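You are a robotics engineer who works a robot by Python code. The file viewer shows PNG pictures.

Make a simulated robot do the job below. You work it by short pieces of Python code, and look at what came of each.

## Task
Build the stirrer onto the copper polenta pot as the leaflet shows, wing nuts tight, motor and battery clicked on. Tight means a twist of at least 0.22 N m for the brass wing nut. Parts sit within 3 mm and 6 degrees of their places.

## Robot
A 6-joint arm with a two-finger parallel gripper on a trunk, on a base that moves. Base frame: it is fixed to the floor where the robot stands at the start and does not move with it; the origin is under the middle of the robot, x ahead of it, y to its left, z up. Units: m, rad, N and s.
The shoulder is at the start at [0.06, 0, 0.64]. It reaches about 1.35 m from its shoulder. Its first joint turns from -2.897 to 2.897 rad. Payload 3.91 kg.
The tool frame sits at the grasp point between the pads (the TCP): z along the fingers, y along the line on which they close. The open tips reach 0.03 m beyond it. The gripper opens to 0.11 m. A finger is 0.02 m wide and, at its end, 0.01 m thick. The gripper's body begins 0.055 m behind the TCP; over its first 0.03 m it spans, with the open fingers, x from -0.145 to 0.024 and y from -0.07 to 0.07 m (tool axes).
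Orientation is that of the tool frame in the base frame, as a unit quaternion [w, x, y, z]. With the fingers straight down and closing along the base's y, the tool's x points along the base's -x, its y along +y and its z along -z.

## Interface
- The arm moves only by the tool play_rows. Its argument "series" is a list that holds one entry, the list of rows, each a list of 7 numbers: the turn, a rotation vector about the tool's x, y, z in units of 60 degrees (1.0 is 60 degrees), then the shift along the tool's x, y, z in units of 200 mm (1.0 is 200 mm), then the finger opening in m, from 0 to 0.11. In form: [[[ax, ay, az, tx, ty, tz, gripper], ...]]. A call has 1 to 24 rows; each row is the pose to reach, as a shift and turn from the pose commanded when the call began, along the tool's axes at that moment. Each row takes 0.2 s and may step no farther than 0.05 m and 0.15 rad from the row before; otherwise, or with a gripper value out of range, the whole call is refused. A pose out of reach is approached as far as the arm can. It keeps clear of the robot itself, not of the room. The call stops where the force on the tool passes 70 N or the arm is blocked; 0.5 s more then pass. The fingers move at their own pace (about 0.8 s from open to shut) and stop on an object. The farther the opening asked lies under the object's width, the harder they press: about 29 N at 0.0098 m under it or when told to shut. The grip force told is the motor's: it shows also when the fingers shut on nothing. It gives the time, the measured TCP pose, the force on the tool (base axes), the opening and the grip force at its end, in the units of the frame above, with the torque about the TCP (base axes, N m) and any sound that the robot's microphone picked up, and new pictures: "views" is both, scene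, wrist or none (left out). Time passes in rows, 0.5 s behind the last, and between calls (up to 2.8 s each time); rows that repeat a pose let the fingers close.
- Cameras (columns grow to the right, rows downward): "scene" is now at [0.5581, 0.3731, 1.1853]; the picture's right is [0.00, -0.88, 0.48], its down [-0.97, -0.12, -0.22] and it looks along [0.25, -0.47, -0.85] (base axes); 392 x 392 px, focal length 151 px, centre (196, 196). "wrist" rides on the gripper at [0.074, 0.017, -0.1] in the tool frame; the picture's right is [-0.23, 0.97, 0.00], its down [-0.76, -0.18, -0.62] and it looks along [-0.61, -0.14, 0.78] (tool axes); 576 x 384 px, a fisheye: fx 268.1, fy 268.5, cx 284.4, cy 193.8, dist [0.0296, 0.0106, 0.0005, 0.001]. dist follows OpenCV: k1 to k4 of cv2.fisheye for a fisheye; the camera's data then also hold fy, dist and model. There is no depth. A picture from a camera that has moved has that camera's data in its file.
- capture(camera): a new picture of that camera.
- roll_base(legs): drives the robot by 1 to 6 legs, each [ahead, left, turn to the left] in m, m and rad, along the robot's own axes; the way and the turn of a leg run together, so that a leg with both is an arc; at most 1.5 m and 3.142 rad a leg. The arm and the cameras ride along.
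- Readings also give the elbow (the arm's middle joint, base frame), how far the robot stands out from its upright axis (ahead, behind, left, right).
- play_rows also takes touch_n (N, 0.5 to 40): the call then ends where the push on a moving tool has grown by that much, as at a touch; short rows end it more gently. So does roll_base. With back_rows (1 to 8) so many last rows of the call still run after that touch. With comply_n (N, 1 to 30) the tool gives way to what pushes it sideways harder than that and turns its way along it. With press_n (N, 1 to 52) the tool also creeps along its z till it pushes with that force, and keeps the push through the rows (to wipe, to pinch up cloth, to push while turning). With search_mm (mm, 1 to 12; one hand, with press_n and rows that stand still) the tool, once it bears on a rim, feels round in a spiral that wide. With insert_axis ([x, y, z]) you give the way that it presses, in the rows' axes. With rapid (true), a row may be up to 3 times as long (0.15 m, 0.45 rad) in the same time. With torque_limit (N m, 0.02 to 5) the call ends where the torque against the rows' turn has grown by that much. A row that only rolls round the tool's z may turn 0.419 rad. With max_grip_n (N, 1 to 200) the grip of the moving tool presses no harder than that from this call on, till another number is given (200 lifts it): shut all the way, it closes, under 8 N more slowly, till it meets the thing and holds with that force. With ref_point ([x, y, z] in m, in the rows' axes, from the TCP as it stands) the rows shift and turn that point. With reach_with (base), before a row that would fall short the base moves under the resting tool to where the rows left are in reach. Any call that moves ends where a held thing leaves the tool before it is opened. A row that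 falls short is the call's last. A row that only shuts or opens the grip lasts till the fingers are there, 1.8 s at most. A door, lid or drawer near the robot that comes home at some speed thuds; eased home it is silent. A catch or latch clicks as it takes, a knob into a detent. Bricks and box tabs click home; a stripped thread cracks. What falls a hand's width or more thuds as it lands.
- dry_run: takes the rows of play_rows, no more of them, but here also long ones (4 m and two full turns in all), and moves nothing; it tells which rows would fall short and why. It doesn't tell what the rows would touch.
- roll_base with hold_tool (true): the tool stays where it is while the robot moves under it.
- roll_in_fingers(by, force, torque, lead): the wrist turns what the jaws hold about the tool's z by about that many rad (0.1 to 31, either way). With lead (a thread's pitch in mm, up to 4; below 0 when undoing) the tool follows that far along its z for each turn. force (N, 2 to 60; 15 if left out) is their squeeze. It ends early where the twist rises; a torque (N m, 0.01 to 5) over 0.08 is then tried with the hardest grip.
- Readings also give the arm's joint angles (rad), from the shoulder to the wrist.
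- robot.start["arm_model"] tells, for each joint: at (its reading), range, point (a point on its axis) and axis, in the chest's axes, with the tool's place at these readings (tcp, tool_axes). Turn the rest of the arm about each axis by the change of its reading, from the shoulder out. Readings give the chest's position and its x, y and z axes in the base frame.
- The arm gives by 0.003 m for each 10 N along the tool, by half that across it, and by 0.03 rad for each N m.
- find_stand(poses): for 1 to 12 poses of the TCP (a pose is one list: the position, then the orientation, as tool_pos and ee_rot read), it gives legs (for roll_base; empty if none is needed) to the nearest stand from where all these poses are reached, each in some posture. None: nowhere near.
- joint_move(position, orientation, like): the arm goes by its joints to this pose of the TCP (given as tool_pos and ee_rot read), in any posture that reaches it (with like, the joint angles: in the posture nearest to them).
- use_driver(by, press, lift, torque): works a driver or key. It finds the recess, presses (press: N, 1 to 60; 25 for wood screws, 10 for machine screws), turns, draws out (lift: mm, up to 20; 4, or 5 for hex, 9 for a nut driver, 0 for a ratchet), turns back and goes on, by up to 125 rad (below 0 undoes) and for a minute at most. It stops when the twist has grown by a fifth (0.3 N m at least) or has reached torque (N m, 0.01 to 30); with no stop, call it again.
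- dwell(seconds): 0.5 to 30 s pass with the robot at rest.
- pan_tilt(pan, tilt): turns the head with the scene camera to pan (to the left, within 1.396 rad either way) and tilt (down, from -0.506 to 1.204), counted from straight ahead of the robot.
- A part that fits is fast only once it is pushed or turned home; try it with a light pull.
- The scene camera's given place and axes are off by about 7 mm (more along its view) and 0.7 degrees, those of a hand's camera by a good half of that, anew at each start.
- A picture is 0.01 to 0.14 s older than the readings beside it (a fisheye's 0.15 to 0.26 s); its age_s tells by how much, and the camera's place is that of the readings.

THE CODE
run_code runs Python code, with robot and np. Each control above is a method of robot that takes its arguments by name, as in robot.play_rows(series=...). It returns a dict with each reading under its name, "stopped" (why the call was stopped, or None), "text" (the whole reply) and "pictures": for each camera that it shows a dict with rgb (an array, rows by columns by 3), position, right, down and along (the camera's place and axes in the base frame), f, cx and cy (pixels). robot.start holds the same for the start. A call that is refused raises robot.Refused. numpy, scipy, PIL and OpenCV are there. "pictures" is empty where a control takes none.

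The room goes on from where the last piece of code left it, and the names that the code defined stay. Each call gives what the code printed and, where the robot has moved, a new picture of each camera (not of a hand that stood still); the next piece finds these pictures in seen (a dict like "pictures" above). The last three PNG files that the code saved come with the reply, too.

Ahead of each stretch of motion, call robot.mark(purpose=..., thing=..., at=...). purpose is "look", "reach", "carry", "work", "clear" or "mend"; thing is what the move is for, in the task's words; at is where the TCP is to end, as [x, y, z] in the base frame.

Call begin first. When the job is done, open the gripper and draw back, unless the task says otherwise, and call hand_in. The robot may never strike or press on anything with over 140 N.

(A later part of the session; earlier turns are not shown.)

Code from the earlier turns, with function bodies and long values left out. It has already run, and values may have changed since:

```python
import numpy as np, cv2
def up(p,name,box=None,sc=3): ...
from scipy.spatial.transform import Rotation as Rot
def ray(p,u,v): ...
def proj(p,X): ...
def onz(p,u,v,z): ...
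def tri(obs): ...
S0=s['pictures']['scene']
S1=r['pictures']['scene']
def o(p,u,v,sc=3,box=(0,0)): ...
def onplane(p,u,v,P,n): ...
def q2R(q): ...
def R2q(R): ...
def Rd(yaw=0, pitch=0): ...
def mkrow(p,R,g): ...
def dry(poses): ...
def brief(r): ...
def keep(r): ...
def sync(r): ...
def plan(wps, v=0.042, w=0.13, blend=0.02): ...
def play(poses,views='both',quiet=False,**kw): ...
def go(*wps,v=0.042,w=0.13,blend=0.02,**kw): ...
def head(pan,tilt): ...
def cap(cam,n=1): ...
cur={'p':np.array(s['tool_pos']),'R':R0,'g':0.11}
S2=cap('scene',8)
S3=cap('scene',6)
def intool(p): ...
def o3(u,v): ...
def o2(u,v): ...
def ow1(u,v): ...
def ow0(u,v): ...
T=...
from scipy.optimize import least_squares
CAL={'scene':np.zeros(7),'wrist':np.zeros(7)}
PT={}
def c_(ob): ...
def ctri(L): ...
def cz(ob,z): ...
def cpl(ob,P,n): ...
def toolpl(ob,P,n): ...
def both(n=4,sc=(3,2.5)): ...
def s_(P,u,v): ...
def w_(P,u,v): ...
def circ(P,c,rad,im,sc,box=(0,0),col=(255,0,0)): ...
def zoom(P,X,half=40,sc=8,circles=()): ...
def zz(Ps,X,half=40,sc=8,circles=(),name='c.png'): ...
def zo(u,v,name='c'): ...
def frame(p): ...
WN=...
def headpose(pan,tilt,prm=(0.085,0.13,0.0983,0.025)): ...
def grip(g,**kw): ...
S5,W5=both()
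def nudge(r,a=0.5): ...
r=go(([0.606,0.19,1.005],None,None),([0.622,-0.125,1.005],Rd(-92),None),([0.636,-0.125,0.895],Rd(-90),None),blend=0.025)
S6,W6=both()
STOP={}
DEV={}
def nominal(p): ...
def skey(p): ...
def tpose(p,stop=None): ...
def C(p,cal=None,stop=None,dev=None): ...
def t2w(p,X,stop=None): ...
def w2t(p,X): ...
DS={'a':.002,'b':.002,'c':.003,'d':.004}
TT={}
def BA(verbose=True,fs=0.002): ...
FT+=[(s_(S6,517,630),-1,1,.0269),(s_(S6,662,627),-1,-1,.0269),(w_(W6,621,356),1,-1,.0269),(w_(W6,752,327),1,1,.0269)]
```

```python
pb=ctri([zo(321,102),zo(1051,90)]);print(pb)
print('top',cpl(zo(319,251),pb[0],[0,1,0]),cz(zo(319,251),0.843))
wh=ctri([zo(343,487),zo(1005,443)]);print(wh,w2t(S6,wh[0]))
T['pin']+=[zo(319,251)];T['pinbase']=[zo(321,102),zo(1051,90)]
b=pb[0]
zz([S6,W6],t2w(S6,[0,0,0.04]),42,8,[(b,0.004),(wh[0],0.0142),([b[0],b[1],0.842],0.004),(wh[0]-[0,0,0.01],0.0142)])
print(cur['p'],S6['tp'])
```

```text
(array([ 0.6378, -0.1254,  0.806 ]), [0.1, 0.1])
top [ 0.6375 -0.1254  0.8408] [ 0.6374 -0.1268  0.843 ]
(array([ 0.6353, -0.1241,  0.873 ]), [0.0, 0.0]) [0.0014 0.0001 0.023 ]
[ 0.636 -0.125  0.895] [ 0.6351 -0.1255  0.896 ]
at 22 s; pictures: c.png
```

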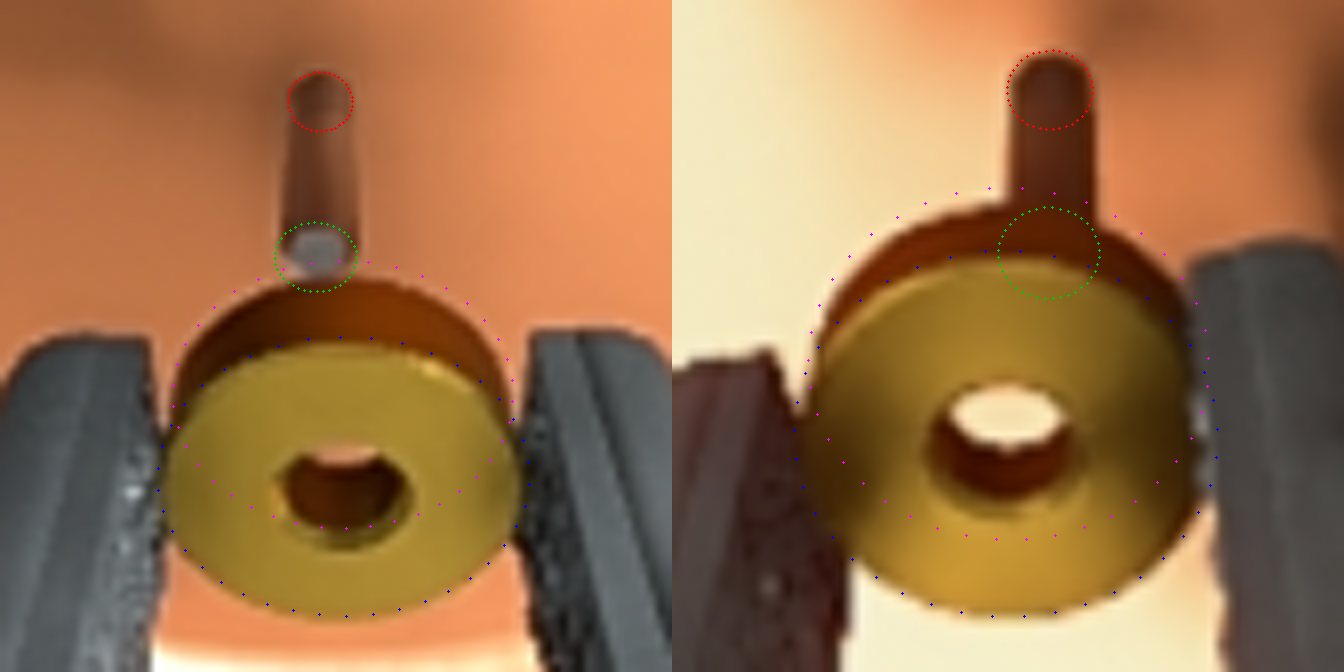

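```python
p0=cur['p']+[0.0023,-0.0013,0]
r=go((p0+[0,0,-0.014],None,None),(p0+[0,0,-0.058],None,None),v=0.005,blend=0.002,touch_n=4)
S7,W7=both()
```

```text
t 24.0 pos [0.6377, -0.1264, 0.8699] q [0.002, 0.709, 0.705, 0.0] F [-0.6, -1.8, -0.5] T [-0.07, 0.03, -0.03] w 0.0269 gf 28.2 stop stopped in row 8: the force on the tool changed by as much as was asked; the commanded pose now lies on the row's line, as far along as the tool got J [0.215, 0.024, 0.0, 1.915, 0.0, 1.199, 1.361]
   > joints allow a turn about the tool's z of: [1.571, -4.363]
   > stopped in row 8: the force on the tool changed by as much as was asked; the commanded pose now lies on the row's line, as far along as the tool got
at 24 s; pictures: scene, wrist, a.png, b.png
```

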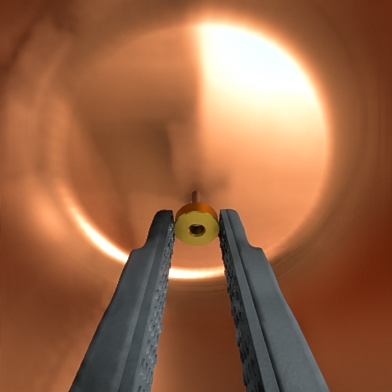

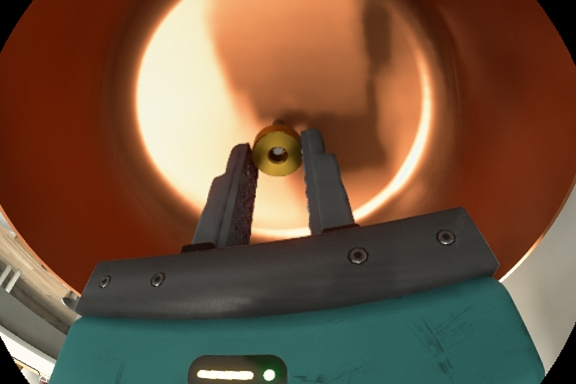

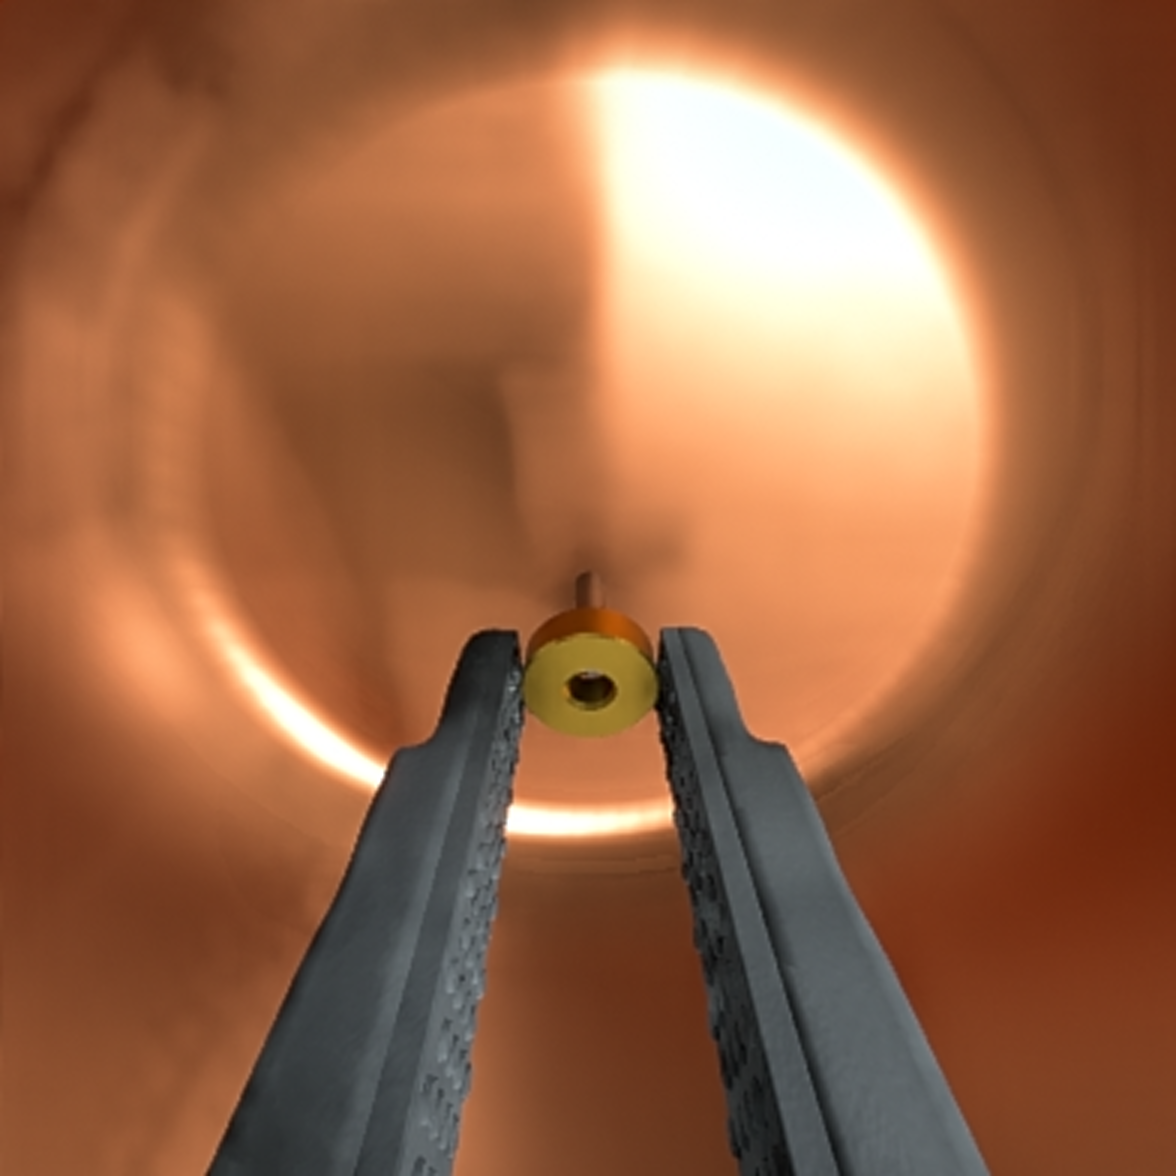

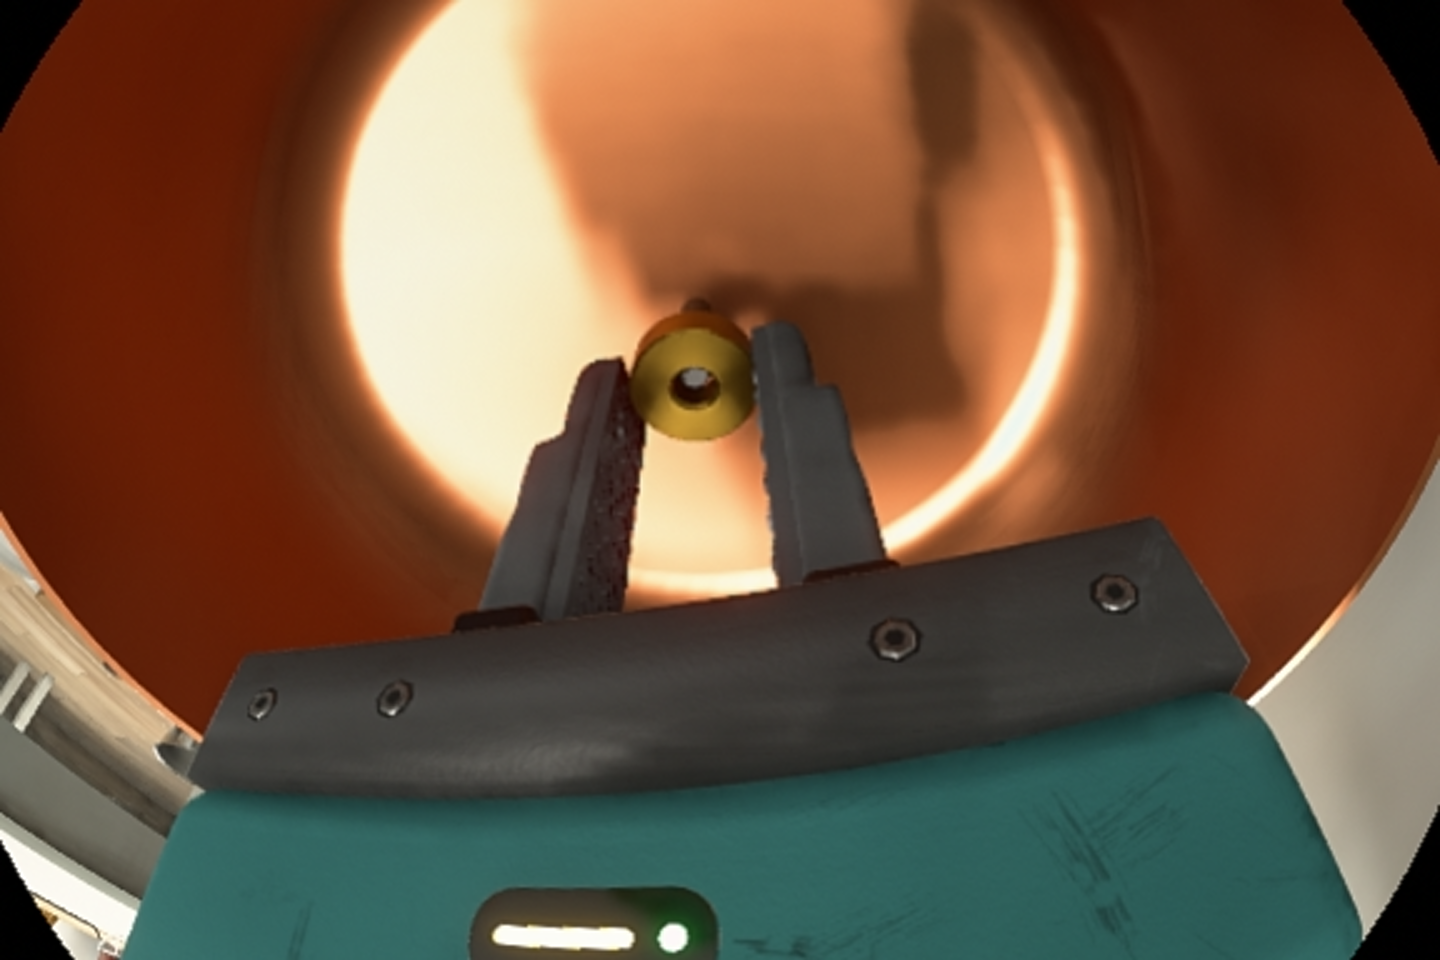

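```python
p0=cur['p']+[0,-0.0004,0]
r=go((p0+[0,0,-0.002],None,None),([p0[0],p0[1],0.8365],None,None),v=0.004,blend=0.001,touch_n=6)
S7,W7=both()
```

```text
t 26.4 pos [0.6377, -0.1266, 0.838] q [0.001, 0.709, 0.705, 0.001] F [0.8, -1.9, 1.1] T [0.01, -0.04, 0.01] w 0.0269 gf 29.0 stop None J [0.215, 0.04, 0.0, 1.958, 0.0, 1.138, 1.361]
   > joints allow a turn about the tool's z of: [1.571, -4.363]
at 26 s; pictures: scene, wrist, a.png, b.png
```

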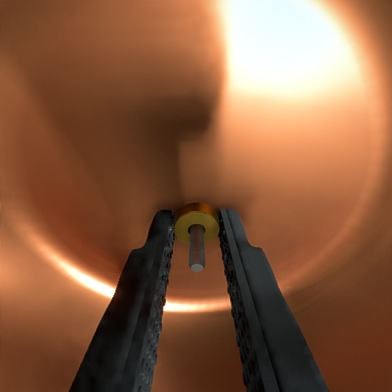

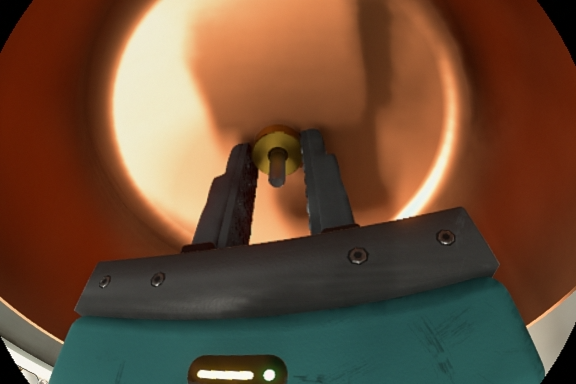

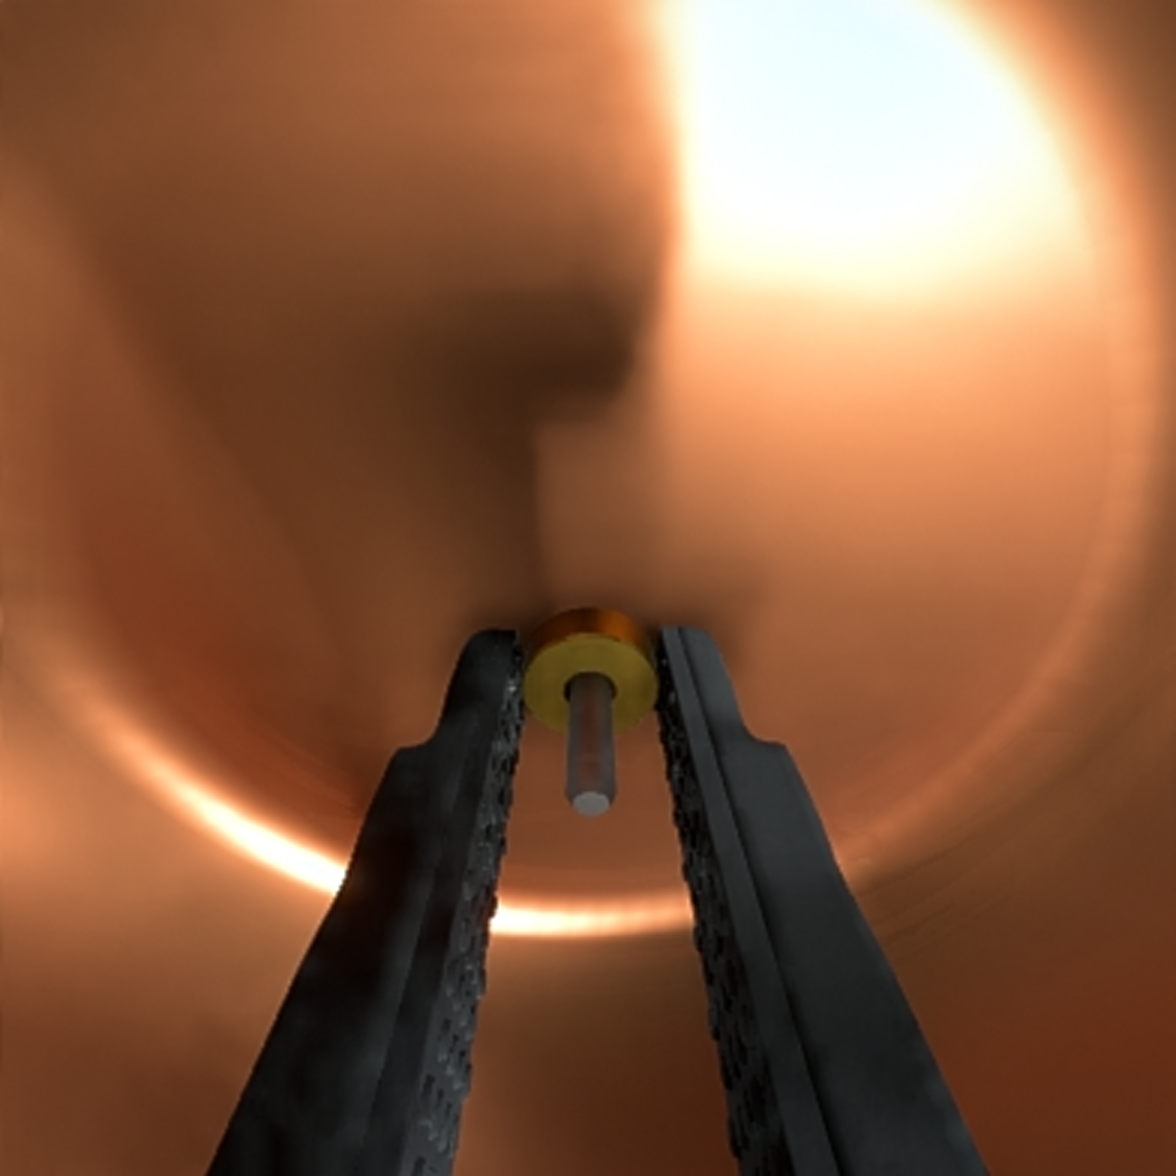

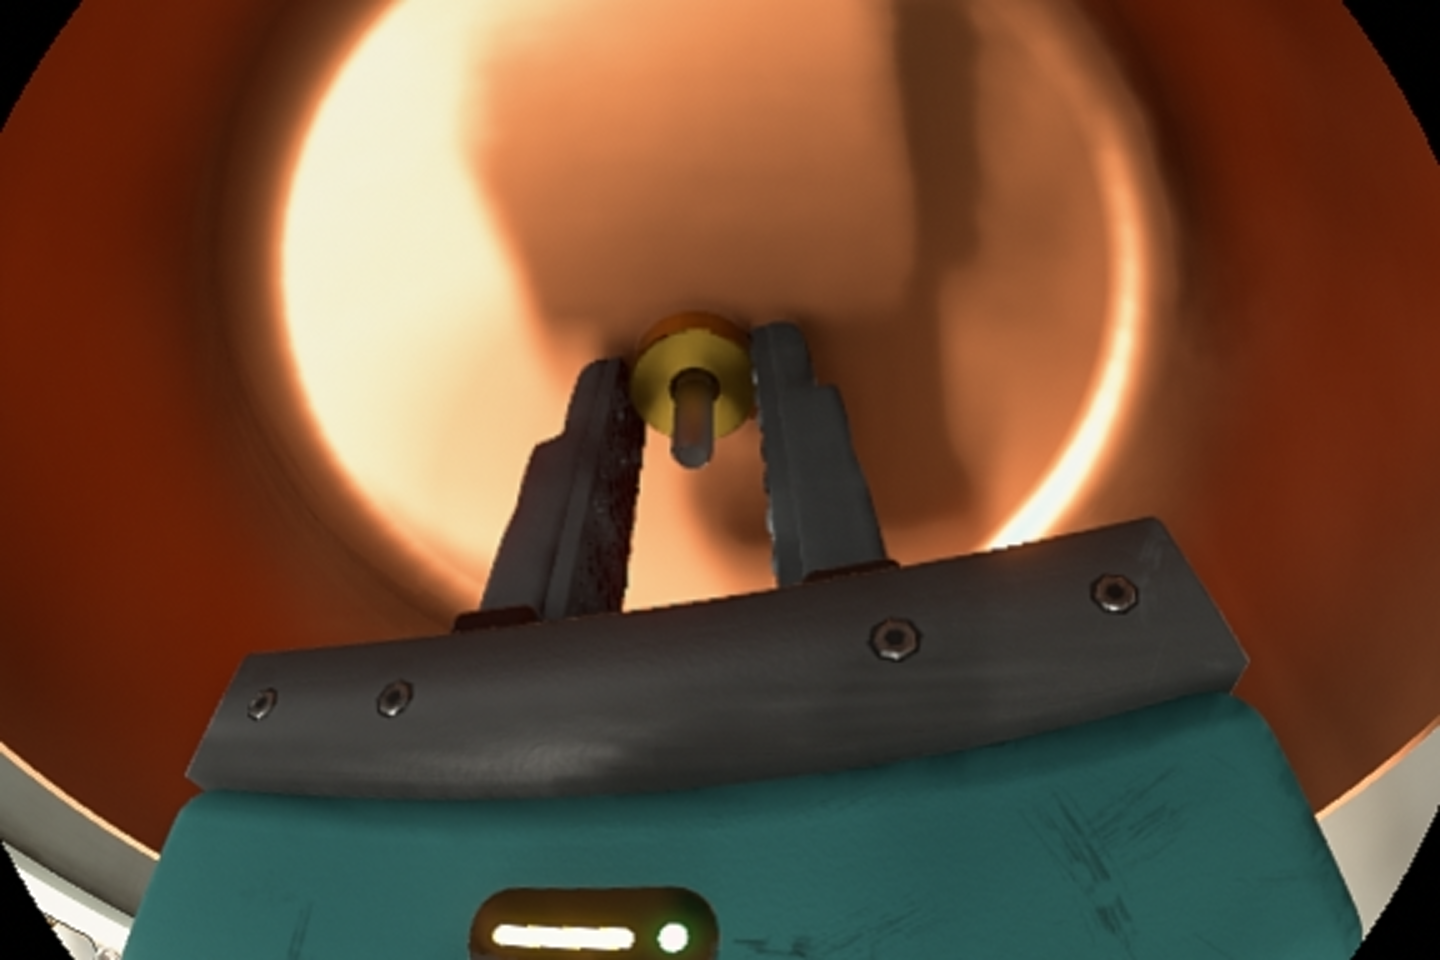

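```python
def boxpts(x,y,z,n=5): return np.array([[a,b,c] for a in np.linspace(*x,n) for b in np.linspace(*y,n) for c in np.linspace(*z,12)])
fw=np.array([np.sin(.541),0,np.cos(.541)]);upv=np.array([-np.cos(.541),0,np.sin(.541)])
HAND={'body':boxpts((-.02,.02),(-.058,.058),(-.14,-.052)),
'head':np.array([-.085,0,-.13])+boxpts((0,.042),(-.035,.035),(-.045,.082))@np.array([upv,[0,1,0],fw]),
'cam':boxpts((.02,.09),(0,.034),(-.125,-.088)),
'wrist':np.array([[.05*np.cos(a),.05*np.sin(a),z] for a in np.linspace(0,6.28,24) for z in np.linspace(-.25,-.13,12)])}
def boxd(X,lo,hi):
    d=np.maximum(np.array(lo)-X,X-np.array(hi));return np.linalg.norm(np.maximum(d,0),axis=1)+np.minimum(d.max(1),0)
def clear(p,R):
    out={}
    for k,H in HAND.items():
        X=np.array(p)+R.apply(H);X=X+np.outer(X[:,1]-0.118,[0.013,0,0])
        Y=X.copy();Y[:,0]-=0.27*np.maximum(X[:,2]-1.075,0)
        out[k]=min(boxd(X,[.7055,-.345,1.053],[1,.12,1.074]).min(),boxd(Y,[.709,-.325,1.07],[1,.108,1.38]).min(),(0.832-X[:,0]).min())
    return out
def chk(poses):
    cs=[clear(p,R) for p,R,*_ in poses];m={k:round(float(min(c[k] for c in cs)),4) for k in HAND};print('clear',m,len(poses));return min(m.values())
nudge(r,0.8)
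T['pin']+=[s_(S7,591,803),w_(W7,691,457)];print(ctri(T['pin'][-2:]))
PIN=ctri(T['pin'][-2:])[0]
robot.mark(purpose="clear",thing="brass washer",at=[0.63,-0.126,1.02])
r=grip(0.04,views=None,quiet=True)
P=plan([([cur['p'][0],cur['p'][1],0.89],None,None),([0.628,-0.126,1.025],None,None),([0.625,0.285,1.025],Rd(-90,10),None),([0.758,0.281,1.005],None,0.036)],blend=0.025)
if chk(P)>0.008:
    robot.mark(purpose="reach",thing="paddle",at=[0.763,0.278,0.947])
    r=play(P);print(r['stands out'])
    S8,W8=both()
```

```text
(array([ 0.6379, -0.1251,  0.8408]), [0.0, 0.0])
clear {'body': 0.0133, 'head': 0.0373, 'cam': 0.0364, 'wrist': 0.0215} 19
t 32.4 pos [0.7559, 0.2817, 1.0038] q [0.062, 0.704, 0.705, -0.062] F [0.6, -0.5, 0.0] T [-0.01, 0.01, -0.01] w 0.037 gf 0.0 stop None J [-0.428, 0.284, 0.0, 1.346, -0.161, 1.583, 2.002]
   > joints allow a turn about the tool's z of: [0.873, -4.887]
[0.812, 0.305, 0.4, 0.305]
at 32 s; pictures: scene, wrist, a.png, b.png
```

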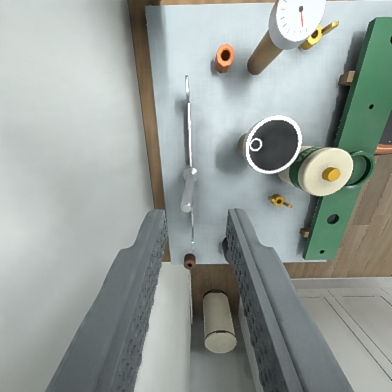

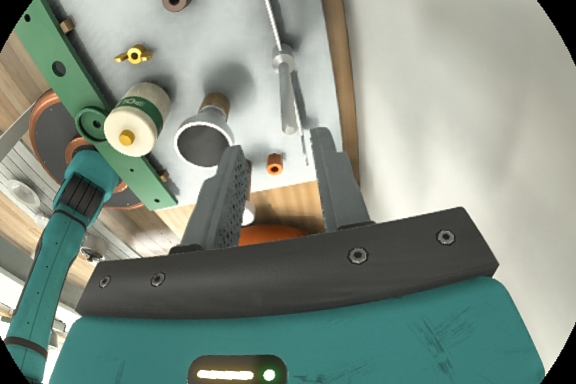

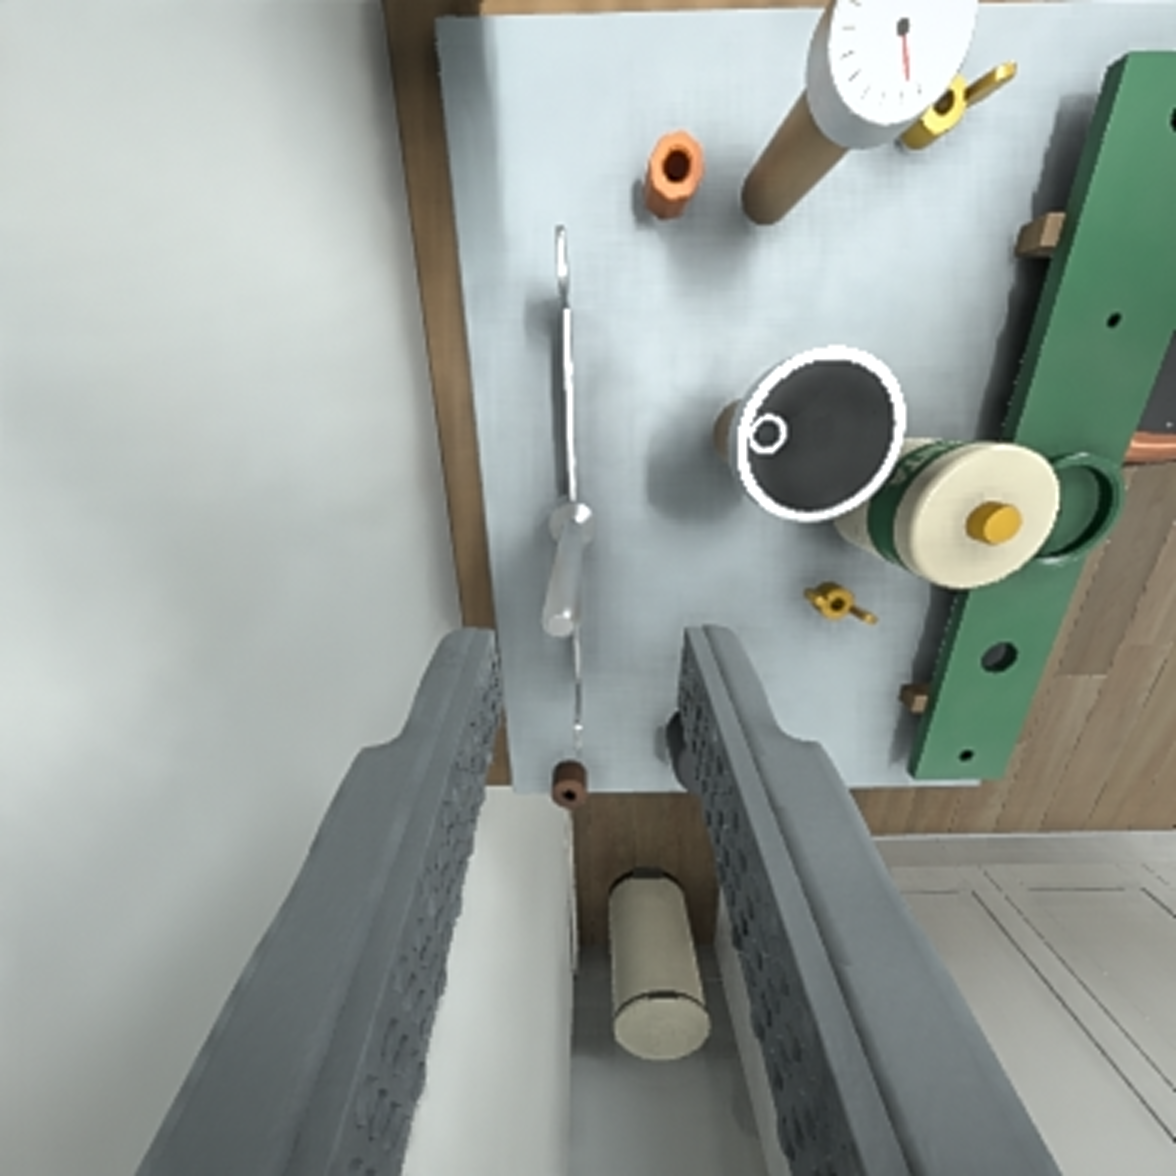

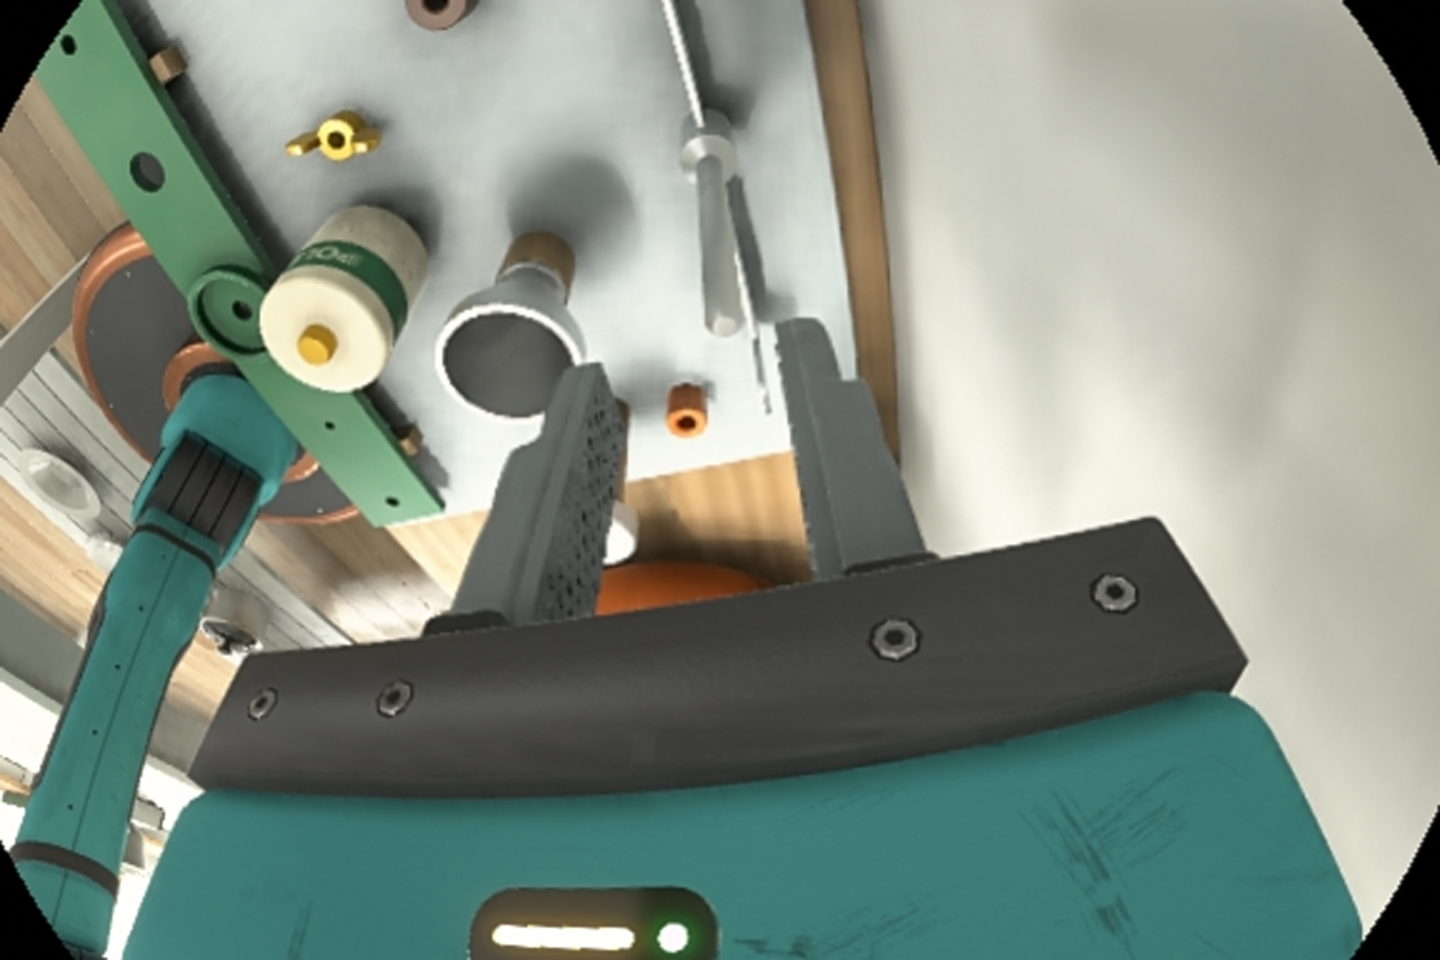

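```python
T['paddletop']+=[s_(S8,559,622),w_(W8,724,325)]
T['orange']+=[s_(S8,677,165),w_(W8,686,423)]
T['thermo']+=[s_(S8,903,27)]
T['holeS']+=[s_(S8,1114,320),w_(W8,329.5,426)]
T['holeC']+=[w_(W8,241,310)]
T['holeR']+=[w_(W8,392,501)]
T['holeL']+=[s_(S8,966,755),w_(W8,68,44)]
T['holeBig']+=[s_(S8,999,657),w_(W8,147,172)]
T['wing1']+=[s_(S8,837,604),w_(W8,336,139)]
T['motor']+=[s_(S8,1000,524),w_(W8,315,347)]
T['brown2']+=[s_(S8,569.5,795)]
T['brown1']+=[w_(W8,435,2)]
T['matBR']+=[s_(S8,436,16)]
T['brC']+=[s_(S8,1129,52),w_(W8,443,508)]
BA()
print(STOP[skey(S8)])
pt=PT['paddletop']
zz([S8,W8],[pt[0],pt[1],0.9],48,7,[(pt,0.004),([pt[0],pt[1],0.85],0.01),([pt[0],pt[1],0.812],0.01)])
print(cz(s_(S8,567,311),0.838),cz(s_(S8,573,495),0.838),cz(s_(S8,578,720),0.838),cz(w_(W8,668,2),0.838),cz(w_(W8,701,122),0.838),cz(w_(W8,757,335),0.838))
```

```text
tool washer [0.0014 0.0001 0.0225] [0.3 0.3]
studL [0.6353 0.0271 0.9509] [0.6 0.6 1.1] [0.5 0.3 0.2 0.3]
studR [ 0.6381 -0.2777  0.9497] [1.  0.9 1.4] [0.1 0.3 0.5 0.3]
pin [ 0.6376 -0.1253  0.8413] [0.4 0.4 1. ] [0.1 0.4 0.4 0.3 0.3 0.1 0.  0.1]
shelfR [ 0.7138 -0.3435  1.0674] [1.6 1.7 1.6] [0.5 0.2 0.1 1.4]
shelfL [0.7068 0.1175 1.0724] [0.7 0.7 1.1] [0.2 0.3 0.3]
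paddletop [0.7633 0.2759 0.956 ] [0.4 0.4 1.1] [0.5 0.4 0.2 0.6 0.2]
thermo [0.675  0.1358 0.9033] [0.4 0.4 1. ] [0.3 0.1 0.4 0.2 0.2 0.2 0.5]
orange [0.7194 0.1345 0.8333] [0.4 0.4 1.1] [0.4 0.2 0.2 0.4 0.2 0.2 0.3 0.5 0.3 0.6]
washer [0.6066 0.1923 0.8211] [0.4 0.4 1.2] [0.2 0.1 0.1 0.  0.1]
matBR [0.8142 0.078  0.8125] [0.6 0.6 1.3] [0.3 0.8 0.6 0.2 0.5 0.5 0.8 0.1]
holeS [0.5247 0.1898 0.834 ] [0.4 0.4 1.1] [0.1 0.2 0.1 0.3 0.3 0.2 0.2 0.5 0.3 0.4]
holeC [0.5239 0.2736 0.8338] [0.5 0.4 1.1] [0.1 0.4 0.1 0.2 0.1 0.2]
cone [ 0.7857 -0.4321  0.8591] [2.9 2.4 3.2] [0.2 0.2 0. ]
motor [0.5983 0.2674 0.8892] [0.4 0.3 1.1] [0.5 0.1 0.6 0.3 0.2 0.4 0.7]
holeR [0.5252 0.1208 0.8343] [0.5 0.4 1.2] [0.2 0.5 0.  0.  0.4]
holeL [0.5229 0.4262 0.8338] [0.7 0.5 1.2] [0.2 0.2 0.  0.2]
holeBig [0.5234 0.357  0.8336] [0.6 0.5 1.2] [0.2 0.2 0.2 0.1]
brown1 [0.6827 0.363  0.831 ] [0.6 0.6 1.2] [0.7 0.5 0.6 1.4 0.6]
brown2 [0.7702 0.4566 0.8318] [0.8 0.8 1.4] [0.1 0.  0.2 0.1]
wing1 [0.6165 0.3273 0.8252] [0.6 0.5 1.2] [0.2 0.3 0.1 0.1]
wing2 [0.6129 0.1117 0.8259] [0.5 0.4 1.4] [0.4 0.2 0.1]
brC [0.5528 0.1026 0.8329] [0.5 0.4 1.2] [0.2 0.6 0.4 0.7 0.2 1.1]
pinbase [ 0.638  -0.1251  0.8058] [0.5 0.5 1.3] [0.2 0.1]
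scene [-0.      0.0009 -0.0153  0.0059 -0.0039  0.0119 -0.0013] [0.0002 0.0006 0.0009 0.0017 0.0017 0.0015 0.0016]
wrist [ 0.0039  0.0017  0.0006 -0.0053 -0.001   0.0005 -0.0008] [0.0002 0.0006 0.0009 0.0015 0.0013 0.0015 0.0012]
finger [0.0095 0.0279 0.001 ] [0.1 0.7 0.5 0.2 0.6 0.6 0.5 1.  0.6 0.3 0.1 0.5 0.3 0.3 0.3 0.7] cost 81.13342813098635
[-0.      0.0002 -0.0001 -0.0002  0.0002  0.0009]
[0.7641 0.185  0.838 ] [0.7634 0.2627 0.838 ] [0.7634 0.3939 0.838 ] [0.7632 0.3362 0.838 ] [0.7637 0.2888 0.838 ] [0.7655 0.1842 0.838 ]
at 32 s; pictures: c.png
```

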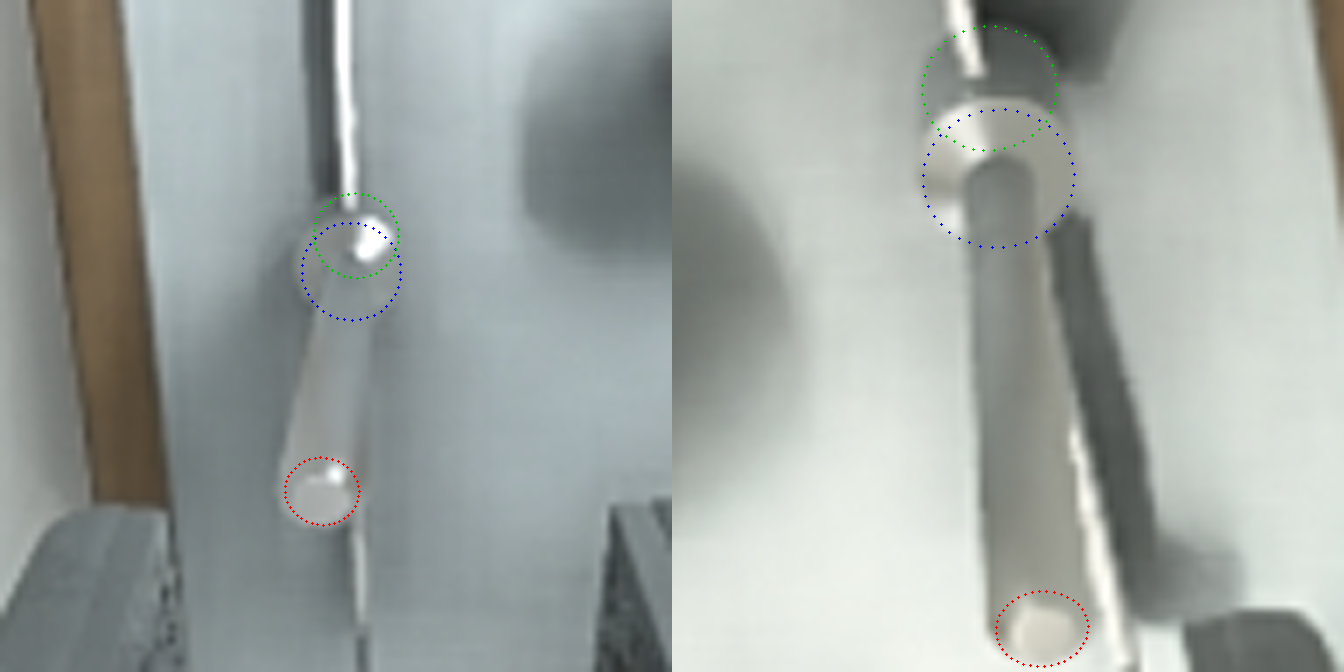

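```python
nudge(r,0.9)
r=go(([0.7633,0.2775,0.985],None,0.03),([0.7633,0.2773,0.944],None,0.024),v=0.02,blend=0.005,views=None)
r=grip(0.0)
S9,W9=both()
```

```text
t 33.8 pos [0.7634, 0.2771, 0.9438] q [0.061, 0.704, 0.705, -0.064] F [0.3, 0.0, -0.4] T [-0.04, 0.01, 0.01] w 0.0241 gf 0.2 stop None J [-0.419, 0.298, 0.0, 1.436, -0.162, 1.482, 2.009]
   > joints allow a turn about the tool's z of: [0.873, -4.887]
t 34.4 pos [0.7635, 0.2776, 0.9441] q [0.059, 0.704, 0.705, -0.063] F [0.9, -0.7, -0.2] T [-0.1, -0.01, 0.01] w 0.0096 gf 29.2 stop None J [-0.419, 0.297, 0.0, 1.436, -0.157, 1.48, 2.007]
   > mean force: [0.13, -0.2, -0.15]
   > joints allow a turn about the tool's z of: [0.873, -4.887]
at 34 s; pictures: scene, wrist, a.png, b.png
```

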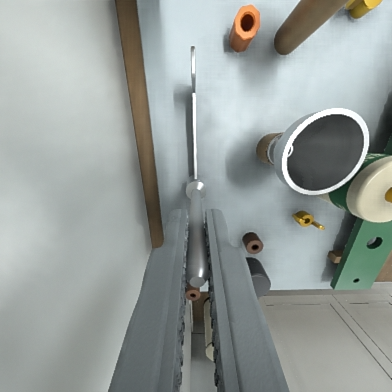

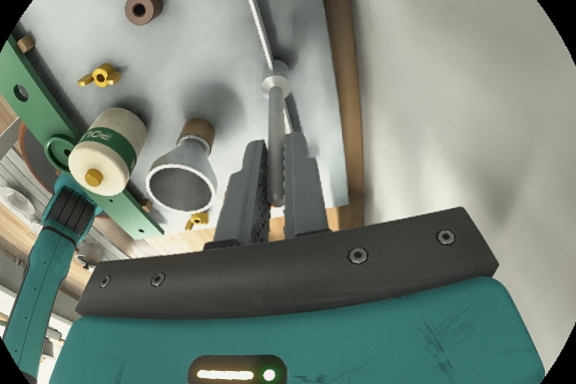

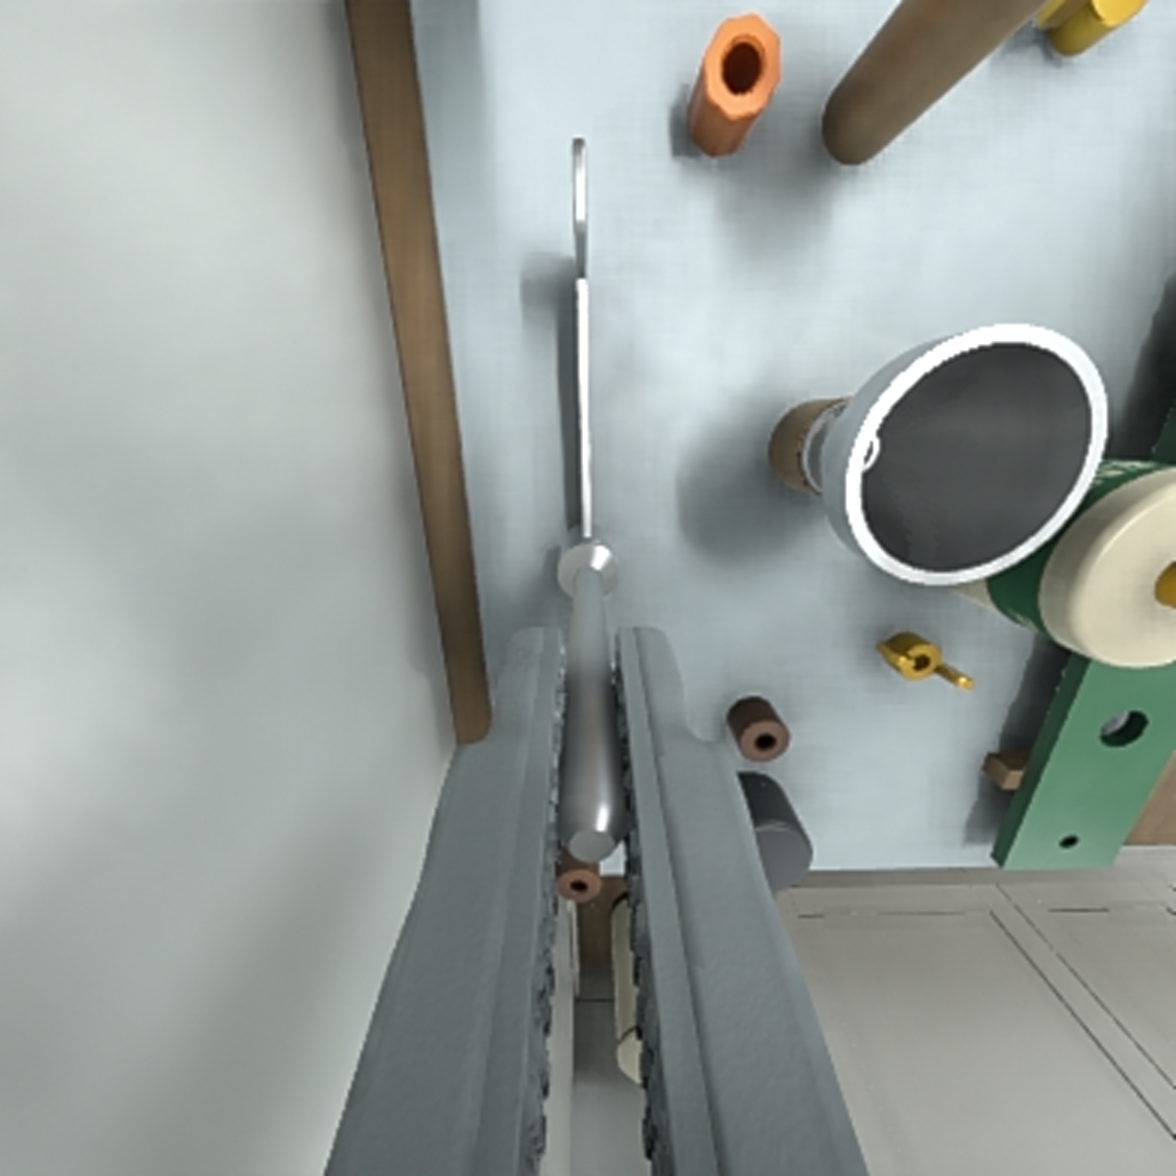

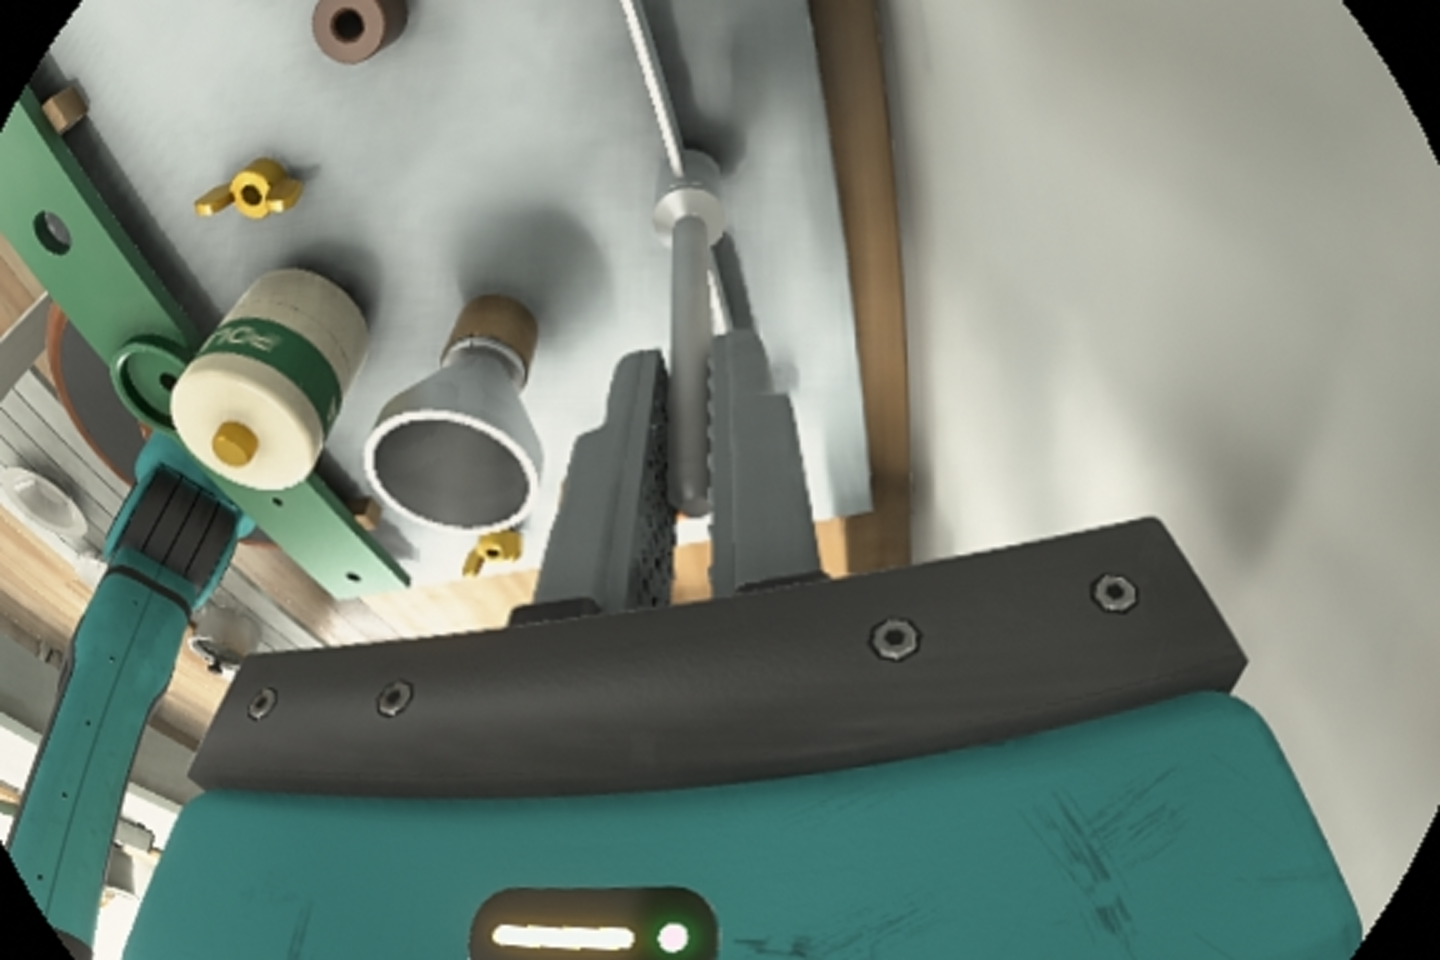

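```python
print(ctri([s_(S9,591,846),w_(W9,691,505)]))
off=np.array(r['tool_pos'])-np.array([0.7634,0.2759,0.812])
tg=np.array([0.6378,-0.1252,0.856])+off;print(tg)
P=plan([([0.7633,0.28,1.03],None,None),([0.74,0.285,1.10],None,None),([0.628,0.28,1.12],None,None),([0.631,tg[1],1.125],None,None),([0.634,tg[1],1.06],None,None),(tg,None,None)],v=0.038,blend=0.018)
print(np.array([p for p,_,_ in P])[-8:])
if chk(P)>0.008:
    robot.mark(purpose="carry",thing="paddle",at=[0.638,-0.1235,0.946])
    r=play(P)
    S10,W10=both()
    zz([S10,W10],[0.6378,-0.1252,0.86],40,8)
```

```text
(array([0.7634, 0.2774, 0.9562]), [0.4, 0.4])
[ 0.6379 -0.1235  0.9881]
[[ 0.6303 -0.0248  1.1238]
 [ 0.6305 -0.0627  1.1242]
 [ 0.6309 -0.0997  1.1238]
 [ 0.6318 -0.1215  1.1077]
 [ 0.6335 -0.1235  1.0719]
 [ 0.6354 -0.1235  1.0336]
 [ 0.6371 -0.1235  1.0031]
 [ 0.6379 -0.1235  0.9881]]
clear {'body': 0.0081, 'head': 0.032, 'cam': 0.0313, 'wrist': 0.0162} 23
t 40.1 pos [0.6409, -0.124, 0.988] q [0.058, 0.703, 0.706, -0.06] F [-0.1, 0.3, -2.5] T [0.0, 0.04, 0.01] w 0.0096 gf 29.1 stop None J [0.152, -0.014, 0.0, 1.745, -0.171, 1.389, 1.445]
   > joints allow a turn about the tool's z of: [1.571, -4.363]
at 40 s; pictures: scene, wrist, a.png, b.png, c.png
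```

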